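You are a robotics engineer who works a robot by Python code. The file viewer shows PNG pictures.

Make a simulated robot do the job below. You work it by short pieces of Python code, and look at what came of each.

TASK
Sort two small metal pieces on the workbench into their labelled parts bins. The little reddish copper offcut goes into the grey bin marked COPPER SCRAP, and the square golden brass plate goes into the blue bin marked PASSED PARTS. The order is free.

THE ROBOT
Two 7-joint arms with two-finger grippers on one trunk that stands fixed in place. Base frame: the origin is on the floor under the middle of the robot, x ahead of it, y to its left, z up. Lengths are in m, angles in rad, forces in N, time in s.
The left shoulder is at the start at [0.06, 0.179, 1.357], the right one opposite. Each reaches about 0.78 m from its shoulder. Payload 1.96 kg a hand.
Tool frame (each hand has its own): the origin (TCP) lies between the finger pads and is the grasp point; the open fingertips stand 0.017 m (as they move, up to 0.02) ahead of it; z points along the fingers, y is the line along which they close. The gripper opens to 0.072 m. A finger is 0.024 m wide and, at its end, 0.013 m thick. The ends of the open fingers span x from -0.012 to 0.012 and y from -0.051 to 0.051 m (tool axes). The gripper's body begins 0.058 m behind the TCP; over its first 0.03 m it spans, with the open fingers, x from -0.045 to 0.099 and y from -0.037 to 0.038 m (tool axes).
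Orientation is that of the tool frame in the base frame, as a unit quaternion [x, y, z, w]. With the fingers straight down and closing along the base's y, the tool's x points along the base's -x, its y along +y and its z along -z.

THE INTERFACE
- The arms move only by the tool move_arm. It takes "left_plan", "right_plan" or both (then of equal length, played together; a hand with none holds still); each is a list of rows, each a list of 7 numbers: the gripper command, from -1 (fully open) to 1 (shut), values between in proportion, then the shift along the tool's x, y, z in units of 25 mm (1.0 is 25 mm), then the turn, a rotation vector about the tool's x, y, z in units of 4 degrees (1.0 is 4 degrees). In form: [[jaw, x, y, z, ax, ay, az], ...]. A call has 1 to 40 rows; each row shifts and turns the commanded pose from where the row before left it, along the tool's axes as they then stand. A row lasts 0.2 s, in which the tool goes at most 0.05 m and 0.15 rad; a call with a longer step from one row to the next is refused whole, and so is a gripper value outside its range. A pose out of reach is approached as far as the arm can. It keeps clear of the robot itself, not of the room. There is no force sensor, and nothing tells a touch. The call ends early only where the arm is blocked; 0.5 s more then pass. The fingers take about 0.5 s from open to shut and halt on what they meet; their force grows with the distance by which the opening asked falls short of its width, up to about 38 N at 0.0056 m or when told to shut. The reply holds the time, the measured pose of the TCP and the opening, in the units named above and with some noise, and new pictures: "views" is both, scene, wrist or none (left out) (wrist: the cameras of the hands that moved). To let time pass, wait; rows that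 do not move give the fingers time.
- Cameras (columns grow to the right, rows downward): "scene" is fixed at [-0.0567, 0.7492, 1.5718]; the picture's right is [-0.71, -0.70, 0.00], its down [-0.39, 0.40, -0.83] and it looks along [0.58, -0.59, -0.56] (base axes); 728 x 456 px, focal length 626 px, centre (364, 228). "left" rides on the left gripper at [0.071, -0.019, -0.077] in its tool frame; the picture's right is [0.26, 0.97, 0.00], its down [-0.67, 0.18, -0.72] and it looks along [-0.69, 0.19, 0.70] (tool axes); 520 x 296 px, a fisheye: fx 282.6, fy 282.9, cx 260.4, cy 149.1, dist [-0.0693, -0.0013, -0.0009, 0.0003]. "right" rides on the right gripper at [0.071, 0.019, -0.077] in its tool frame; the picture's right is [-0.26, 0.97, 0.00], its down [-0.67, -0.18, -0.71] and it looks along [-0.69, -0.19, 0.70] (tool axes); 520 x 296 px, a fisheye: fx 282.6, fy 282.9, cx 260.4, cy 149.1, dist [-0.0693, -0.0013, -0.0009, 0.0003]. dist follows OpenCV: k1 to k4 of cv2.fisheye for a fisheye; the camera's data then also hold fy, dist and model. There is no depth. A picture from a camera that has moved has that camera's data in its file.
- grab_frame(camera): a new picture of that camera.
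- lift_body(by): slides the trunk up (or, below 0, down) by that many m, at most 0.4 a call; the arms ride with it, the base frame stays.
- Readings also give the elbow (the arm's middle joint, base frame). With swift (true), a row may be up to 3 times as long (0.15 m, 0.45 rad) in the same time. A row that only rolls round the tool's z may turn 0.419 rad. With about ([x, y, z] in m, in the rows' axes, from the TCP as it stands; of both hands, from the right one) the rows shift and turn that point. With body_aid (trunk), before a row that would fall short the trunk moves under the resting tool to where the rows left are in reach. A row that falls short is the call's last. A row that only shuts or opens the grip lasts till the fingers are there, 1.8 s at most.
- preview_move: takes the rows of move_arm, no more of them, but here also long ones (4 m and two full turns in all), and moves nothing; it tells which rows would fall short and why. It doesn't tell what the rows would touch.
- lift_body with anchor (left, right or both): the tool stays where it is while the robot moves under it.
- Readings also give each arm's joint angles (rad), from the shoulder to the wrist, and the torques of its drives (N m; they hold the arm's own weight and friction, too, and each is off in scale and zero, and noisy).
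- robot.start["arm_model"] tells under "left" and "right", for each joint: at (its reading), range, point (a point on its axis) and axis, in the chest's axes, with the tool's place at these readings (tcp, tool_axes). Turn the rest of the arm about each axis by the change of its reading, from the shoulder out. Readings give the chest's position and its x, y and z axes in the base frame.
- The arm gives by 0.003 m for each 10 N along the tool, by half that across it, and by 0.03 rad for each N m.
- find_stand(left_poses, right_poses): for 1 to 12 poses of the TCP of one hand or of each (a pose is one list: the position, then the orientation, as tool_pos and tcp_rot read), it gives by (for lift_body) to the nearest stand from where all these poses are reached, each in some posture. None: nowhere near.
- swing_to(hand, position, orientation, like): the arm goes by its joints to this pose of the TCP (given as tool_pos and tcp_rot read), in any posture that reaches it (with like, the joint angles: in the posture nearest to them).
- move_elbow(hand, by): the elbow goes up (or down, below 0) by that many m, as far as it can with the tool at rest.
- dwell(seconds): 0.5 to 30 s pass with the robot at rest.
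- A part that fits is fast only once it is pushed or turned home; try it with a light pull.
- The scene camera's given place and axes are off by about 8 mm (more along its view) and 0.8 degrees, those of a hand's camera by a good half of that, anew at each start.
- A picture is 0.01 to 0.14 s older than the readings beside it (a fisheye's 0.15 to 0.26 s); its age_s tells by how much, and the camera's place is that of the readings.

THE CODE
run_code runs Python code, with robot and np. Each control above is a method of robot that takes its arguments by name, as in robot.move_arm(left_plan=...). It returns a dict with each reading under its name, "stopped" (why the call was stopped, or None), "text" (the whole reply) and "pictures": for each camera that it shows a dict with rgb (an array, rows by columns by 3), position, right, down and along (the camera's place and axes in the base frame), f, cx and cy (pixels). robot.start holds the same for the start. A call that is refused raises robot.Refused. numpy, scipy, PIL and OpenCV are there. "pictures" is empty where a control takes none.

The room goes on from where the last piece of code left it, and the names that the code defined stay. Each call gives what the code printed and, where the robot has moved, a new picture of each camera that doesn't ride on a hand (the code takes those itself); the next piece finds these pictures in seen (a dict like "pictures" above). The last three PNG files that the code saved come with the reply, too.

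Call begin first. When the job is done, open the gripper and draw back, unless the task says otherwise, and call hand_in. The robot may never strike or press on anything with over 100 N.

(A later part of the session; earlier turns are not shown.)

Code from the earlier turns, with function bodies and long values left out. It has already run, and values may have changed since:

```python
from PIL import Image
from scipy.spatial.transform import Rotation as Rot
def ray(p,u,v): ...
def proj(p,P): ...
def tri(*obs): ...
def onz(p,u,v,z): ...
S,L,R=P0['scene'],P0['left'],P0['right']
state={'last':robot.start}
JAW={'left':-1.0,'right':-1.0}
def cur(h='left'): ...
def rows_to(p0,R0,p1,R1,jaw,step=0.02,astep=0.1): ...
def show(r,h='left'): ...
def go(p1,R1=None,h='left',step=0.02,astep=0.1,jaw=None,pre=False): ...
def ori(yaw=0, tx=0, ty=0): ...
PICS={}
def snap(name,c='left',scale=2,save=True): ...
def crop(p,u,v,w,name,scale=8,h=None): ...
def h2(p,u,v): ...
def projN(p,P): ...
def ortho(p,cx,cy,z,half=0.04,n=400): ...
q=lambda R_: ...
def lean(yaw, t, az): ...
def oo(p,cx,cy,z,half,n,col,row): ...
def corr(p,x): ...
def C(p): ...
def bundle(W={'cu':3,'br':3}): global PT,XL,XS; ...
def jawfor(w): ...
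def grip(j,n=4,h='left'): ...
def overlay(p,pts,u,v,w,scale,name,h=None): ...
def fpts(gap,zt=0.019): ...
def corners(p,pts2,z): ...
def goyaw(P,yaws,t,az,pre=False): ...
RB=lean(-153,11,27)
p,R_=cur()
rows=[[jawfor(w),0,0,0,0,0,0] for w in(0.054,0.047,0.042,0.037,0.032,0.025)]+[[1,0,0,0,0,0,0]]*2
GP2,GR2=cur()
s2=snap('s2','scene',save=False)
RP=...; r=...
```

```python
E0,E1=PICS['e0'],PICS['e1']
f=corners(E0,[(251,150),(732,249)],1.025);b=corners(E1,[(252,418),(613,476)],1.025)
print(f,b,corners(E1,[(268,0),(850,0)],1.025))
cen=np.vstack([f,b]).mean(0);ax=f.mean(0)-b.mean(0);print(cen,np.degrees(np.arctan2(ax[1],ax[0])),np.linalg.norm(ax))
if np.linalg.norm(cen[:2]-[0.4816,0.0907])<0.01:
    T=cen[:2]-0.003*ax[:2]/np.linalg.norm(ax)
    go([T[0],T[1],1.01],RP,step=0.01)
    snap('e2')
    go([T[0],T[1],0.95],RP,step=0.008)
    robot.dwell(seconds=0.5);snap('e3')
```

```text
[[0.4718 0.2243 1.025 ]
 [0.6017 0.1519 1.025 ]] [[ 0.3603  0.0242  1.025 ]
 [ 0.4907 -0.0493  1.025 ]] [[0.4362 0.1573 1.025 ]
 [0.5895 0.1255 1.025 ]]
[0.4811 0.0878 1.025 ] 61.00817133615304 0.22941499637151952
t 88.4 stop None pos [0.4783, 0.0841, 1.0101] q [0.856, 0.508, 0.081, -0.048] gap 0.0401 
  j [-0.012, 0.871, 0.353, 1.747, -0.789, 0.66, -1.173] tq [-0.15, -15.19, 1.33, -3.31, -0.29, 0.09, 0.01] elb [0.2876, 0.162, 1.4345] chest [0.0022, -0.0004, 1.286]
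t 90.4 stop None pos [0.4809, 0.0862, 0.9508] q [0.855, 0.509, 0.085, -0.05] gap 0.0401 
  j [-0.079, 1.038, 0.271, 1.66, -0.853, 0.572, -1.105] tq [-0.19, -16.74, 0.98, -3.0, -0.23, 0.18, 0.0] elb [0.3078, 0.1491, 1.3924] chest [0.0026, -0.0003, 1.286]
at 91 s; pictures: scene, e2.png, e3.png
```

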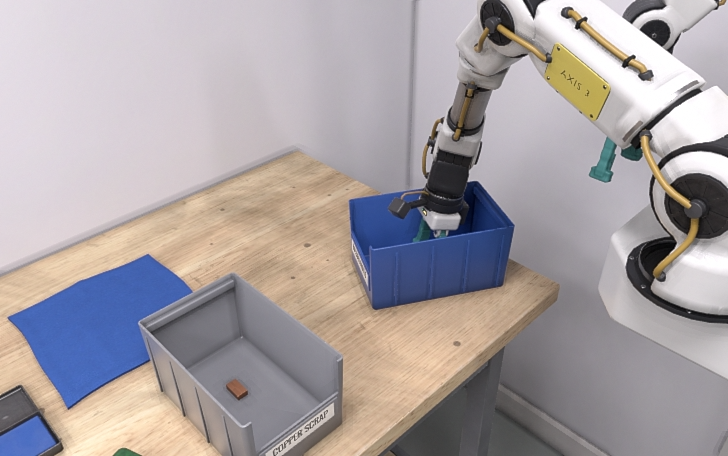

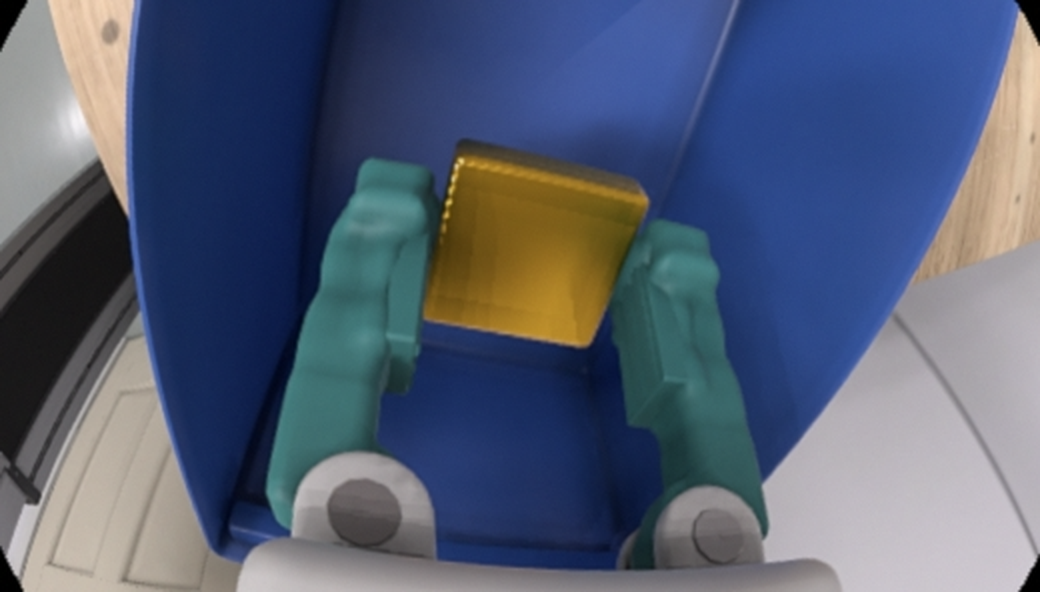

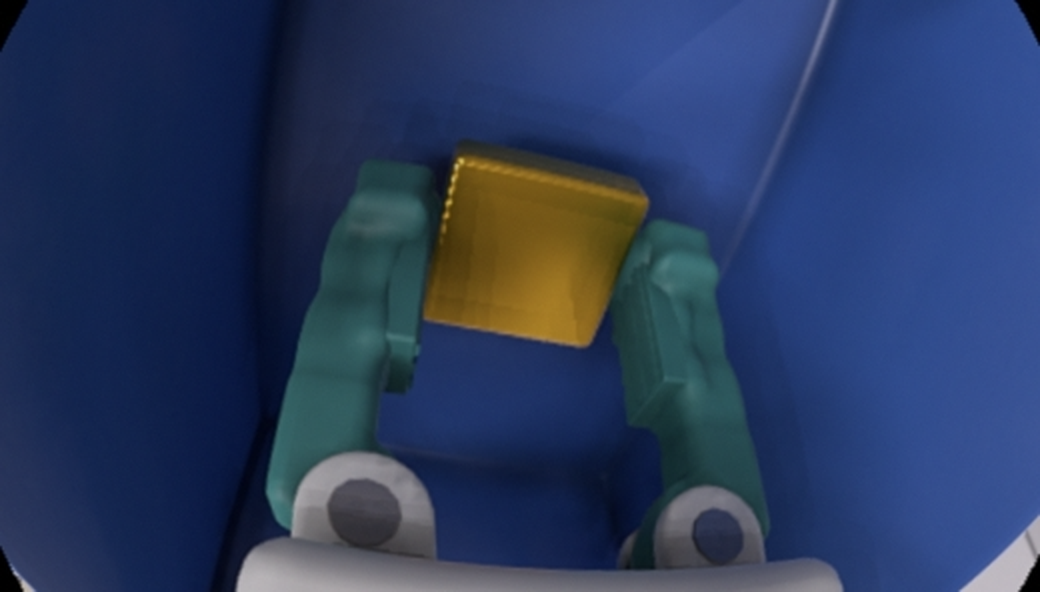

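```python
go([T[0],T[1],0.932],RP,step=0.005)
p,R_=cur()
go([p[0],p[1],0.9257],R_,step=0.003)
r=robot.dwell(seconds=0.5);state['last']=r;show(r);snap('e4')
```

```text
t 92.0 stop None pos [0.4799, 0.0846, 0.9314] q [0.859, 0.504, 0.078, -0.05] gap 0.0401 
  j [-0.087, 1.093, 0.258, 1.627, -0.864, 0.55, -1.103] tq [-0.33, -16.73, 1.01, -2.86, -0.22, 0.11, 0.0] elb [0.314, 0.1482, 1.3808] chest [0.0025, -0.0003, 1.286]
t 92.8 stop None pos [0.479, 0.0839, 0.9279] q [0.858, 0.504, 0.08, -0.049] gap 0.0401 
  j [-0.091, 1.107, 0.253, 1.618, -0.867, 0.545, -1.1] tq [-0.35, -16.26, 0.85, -2.71, -0.26, 0.14, -0.01] elb [0.315, 0.1445, 1.3787] chest [0.0025, -0.0004, 1.286]
t 93.3 stop None pos [0.4788, 0.084, 0.9278] q [0.858, 0.504, 0.079, -0.05] gap 0.0401 
  j [-0.091, 1.107, 0.253, 1.618, -0.867, 0.543, -1.1] tq [0.09, -16.45, 1.15, -2.91, -0.16, 0.25, -0.02] elb [0.315, 0.1445, 1.3787] chest [0.0025, -0.0004, 1.286]
at 93 s; pictures: scene, e4.png
```

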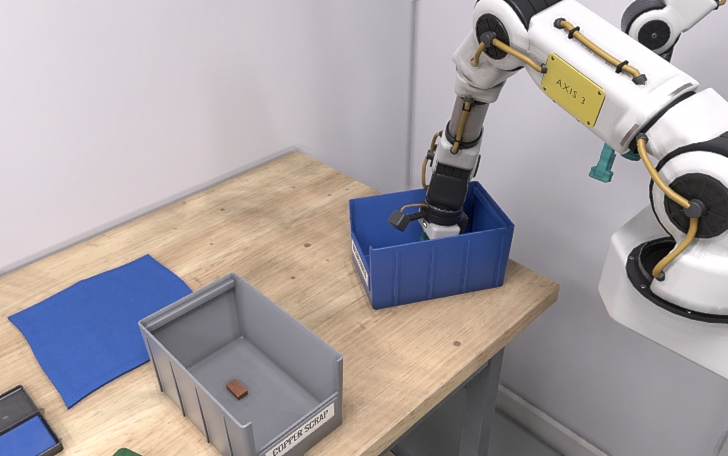

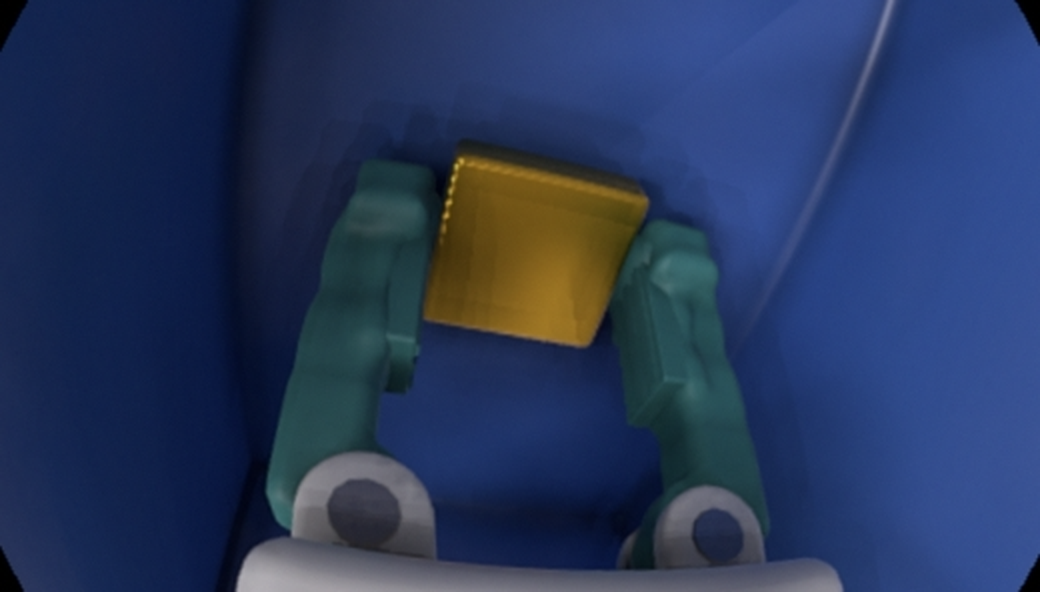

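```python
p,R_=cur()
go(p+[0,0,-0.0015],R_)
rows=[[jawfor(w),0,0,0,0,0,0] for w in(0.035,0.041,0.047,0.054,0.058,0.058)]
JAW['left']=jawfor(0.058)
r=robot.move_arm(left_plan=rows);state['last']=r;show(r)
robot.dwell(seconds=0.5);snap('e5')
go([T[0],T[1],0.96],RP,step=0.008)
snap('e6')
go([T[0],T[1],1.085],RP,step=0.015)
robot.dwell(seconds=0.5);snap('e7')
```

```text
t 94.3 stop None pos [0.4789, 0.0835, 0.9253] q [0.859, 0.504, 0.08, -0.047] gap 0.0401 
  j [-0.096, 1.114, 0.25, 1.613, -0.871, 0.538, -1.096] tq [1.2, -14.62, 0.32, -2.29, -0.14, 0.63, 0.0] elb [0.3171, 0.1446, 1.3714] chest [0.0022, -0.0006, 1.286]
t 96.1 stop None pos [0.4779, 0.0856, 0.9251] q [0.857, 0.508, 0.078, -0.049] gap 0.0583 
  j [-0.093, 1.117, 0.25, 1.611, -0.867, 0.539, -1.096] tq [0.21, -15.49, 0.93, -2.81, -0.14, 0.21, -0.03] elb [0.316, 0.1483, 1.3738] chest [0.0022, -0.0004, 1.286]
t 98.0 stop None pos [0.4804, 0.0848, 0.9587] q [0.857, 0.507, 0.083, -0.049] gap 0.0583 
  j [-0.073, 1.016, 0.279, 1.669, -0.84, 0.585, -1.119] tq [0.48, -14.74, 1.21, -2.97, -0.08, 0.32, -0.04] elb [0.307, 0.1518, 1.402] chest [0.0021, -0.0005, 1.286]
t 100.2 stop None pos [0.4782, 0.0842, 1.087] q [0.857, 0.507, 0.083, -0.048] gap 0.0583 
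  j [0.054, 0.672, 0.438, 1.799, -0.668, 0.791, -1.288] tq [0.4, -13.25, 1.18, -3.89, -0.16, 0.23, -0.05] elb [0.2516, 0.1767, 1.4783] chest [0.0018, -0.0002, 1.2861]
at 101 s; pictures: scene, e5.png, e6.png, e7.png
```

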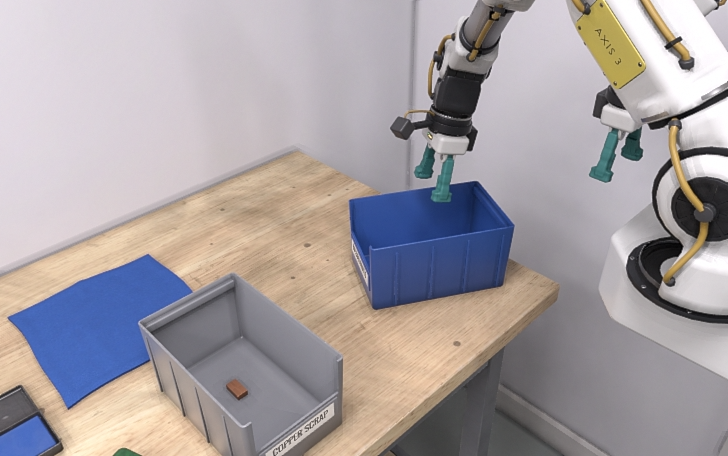

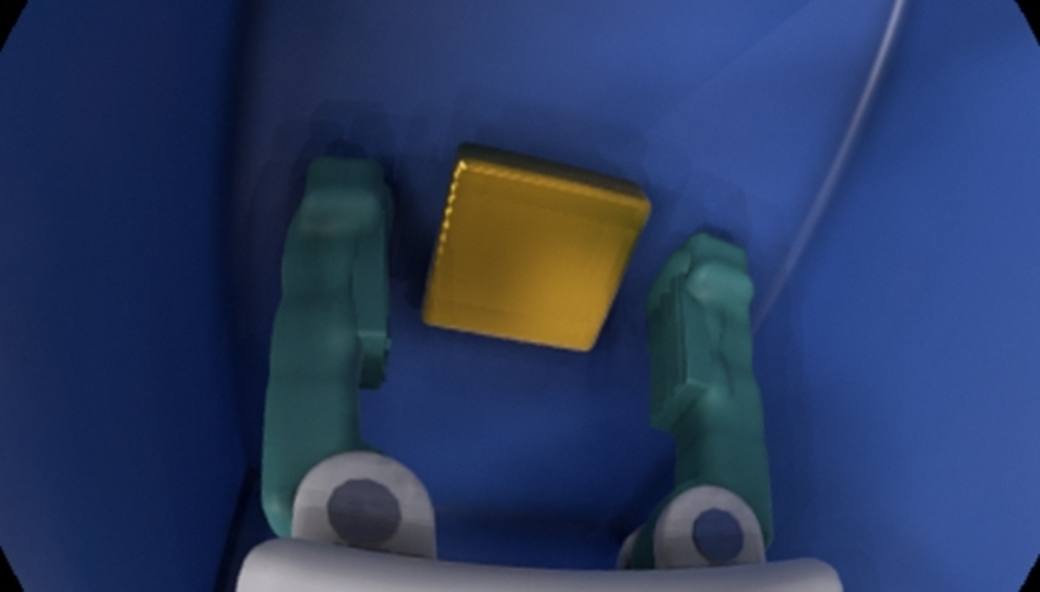

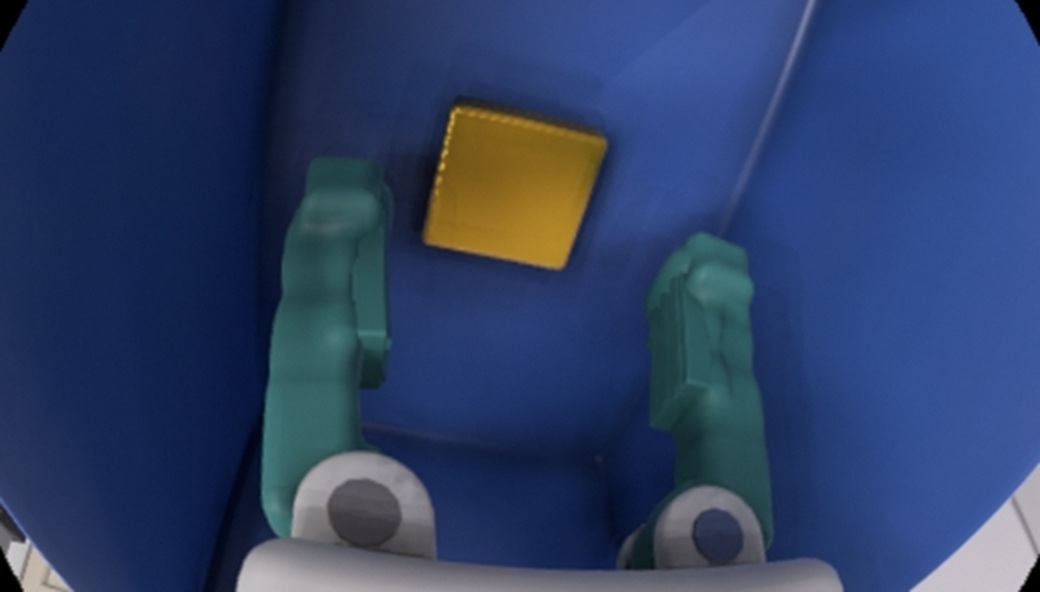

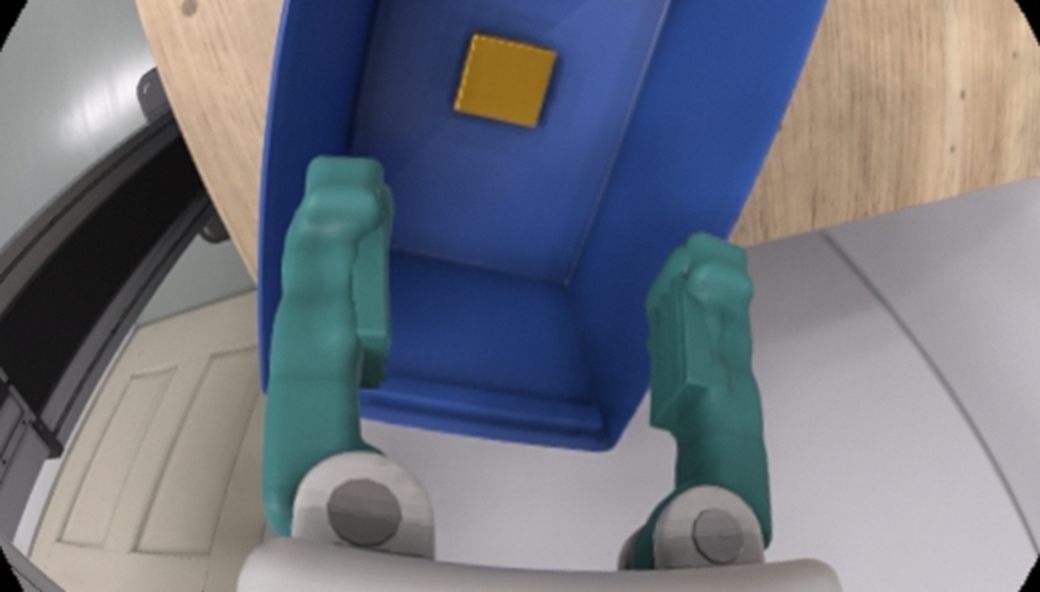

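```python
grip(-1.0,2)
r=robot.lift_body(by=0.07);state['last']=r;show(r)
r=goyaw([0.32,0.30,1.22],[-80,-40,0],0,0,pre=True)
if 'every row' in r['text']:
    goyaw([0.32,0.30,1.22],[-80,-40,0],0,0)
robot.dwell(seconds=1.0)
snap('f1');sf=snap('f2','scene',save=False)
Image.fromarray(((sf['rgb'].astype(float)+S['rgb'])/2).astype(np.uint8)).resize((1456,912),Image.LANCZOS).save('blend.png')
```

```text
t 101.7 stop None pos [0.4787, 0.0838, 1.0866] q [0.857, 0.507, 0.083, -0.049] gap 0.0718 
  j [0.054, 0.675, 0.438, 1.794, -0.668, 0.794, -1.288] tq [0.26, -13.74, 1.38, -3.78, -0.18, 0.12, -0.04] elb [0.2549, 0.1748, 1.4772] chest [0.0021, -0.0002, 1.2861]
t 103.2 stop None pos [0.4781, 0.0843, 1.157] q [0.857, 0.507, 0.083, -0.049] gap 0.0718 
  j [0.072, 0.681, 0.459, 1.796, -0.688, 0.798, -1.274] tq [0.29, -14.13, 1.49, -3.54, -0.12, 0.15, -0.05] elb [0.2538, 0.1791, 1.5462] chest [0.0015, -0.0005, 1.3568]
every row is in reach
t 108.3 stop None pos [0.3193, 0.3, 1.2194] q [0.003, 1.0, -0.001, 0.004] gap 0.0718 
  j [0.599, 0.077, 0.162, 2.358, -0.012, 0.702, -0.433] tq [-0.03, -7.46, 0.15, -3.87, -0.08, 0.04, -0.02] elb [0.1083, 0.2051, 1.6232] chest [-0.0004, 0.0008, 1.3563]
at 109 s; pictures: scene, f1.png, blend.png
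```

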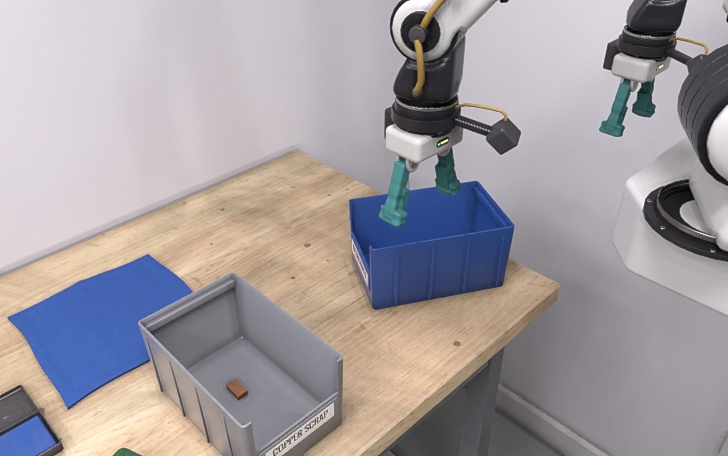

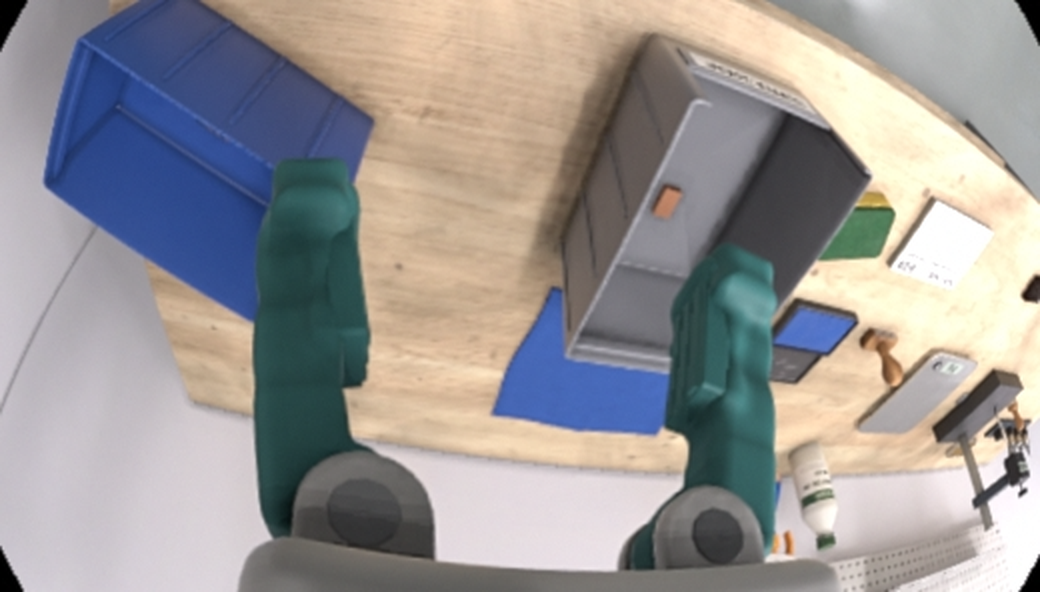

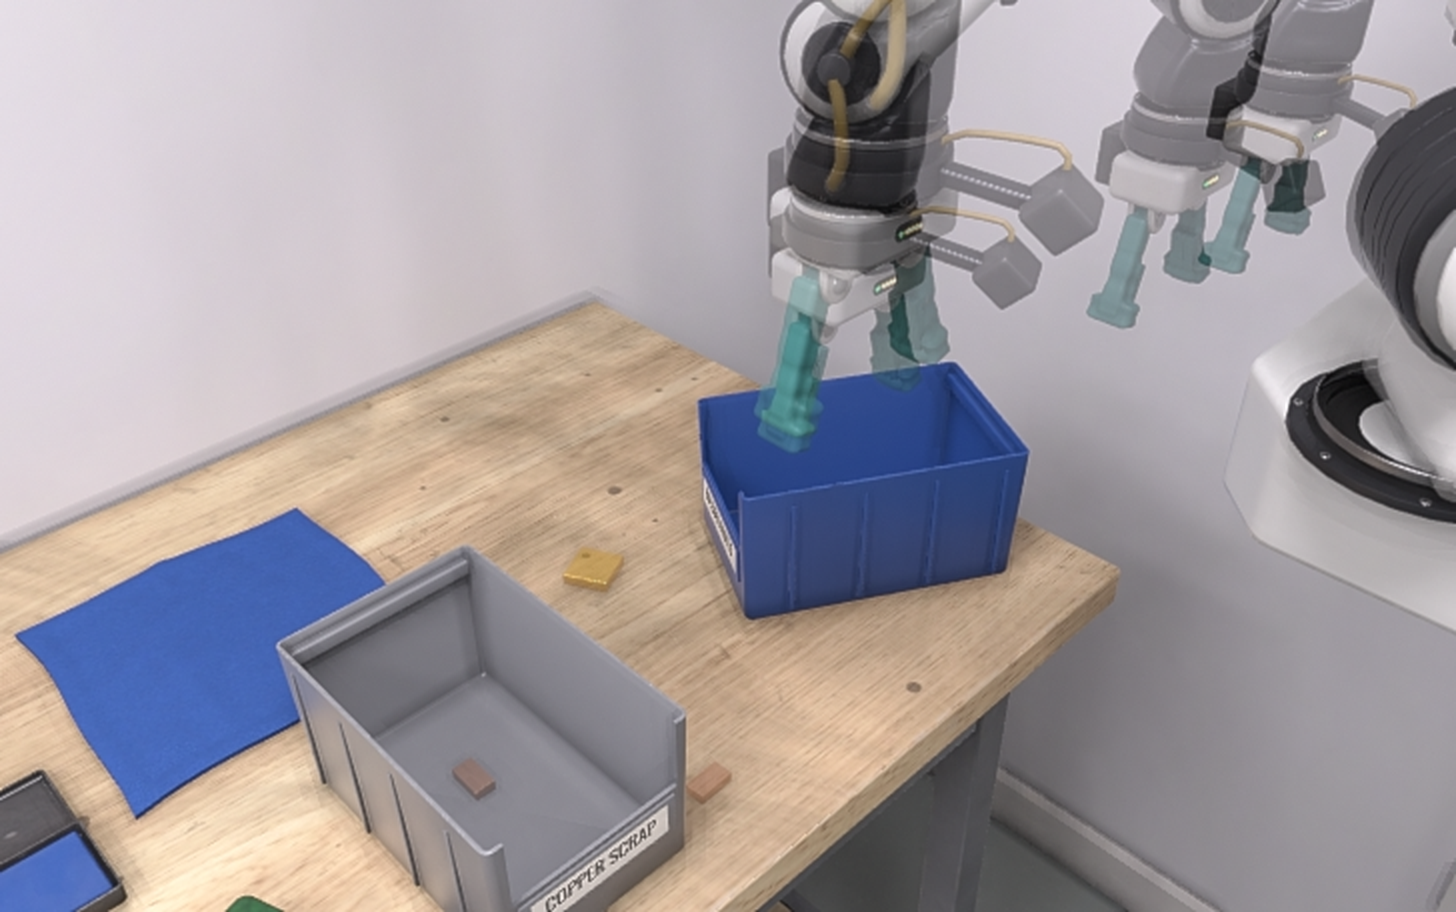

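Request:
hand_in()

```text
Handed in.
```

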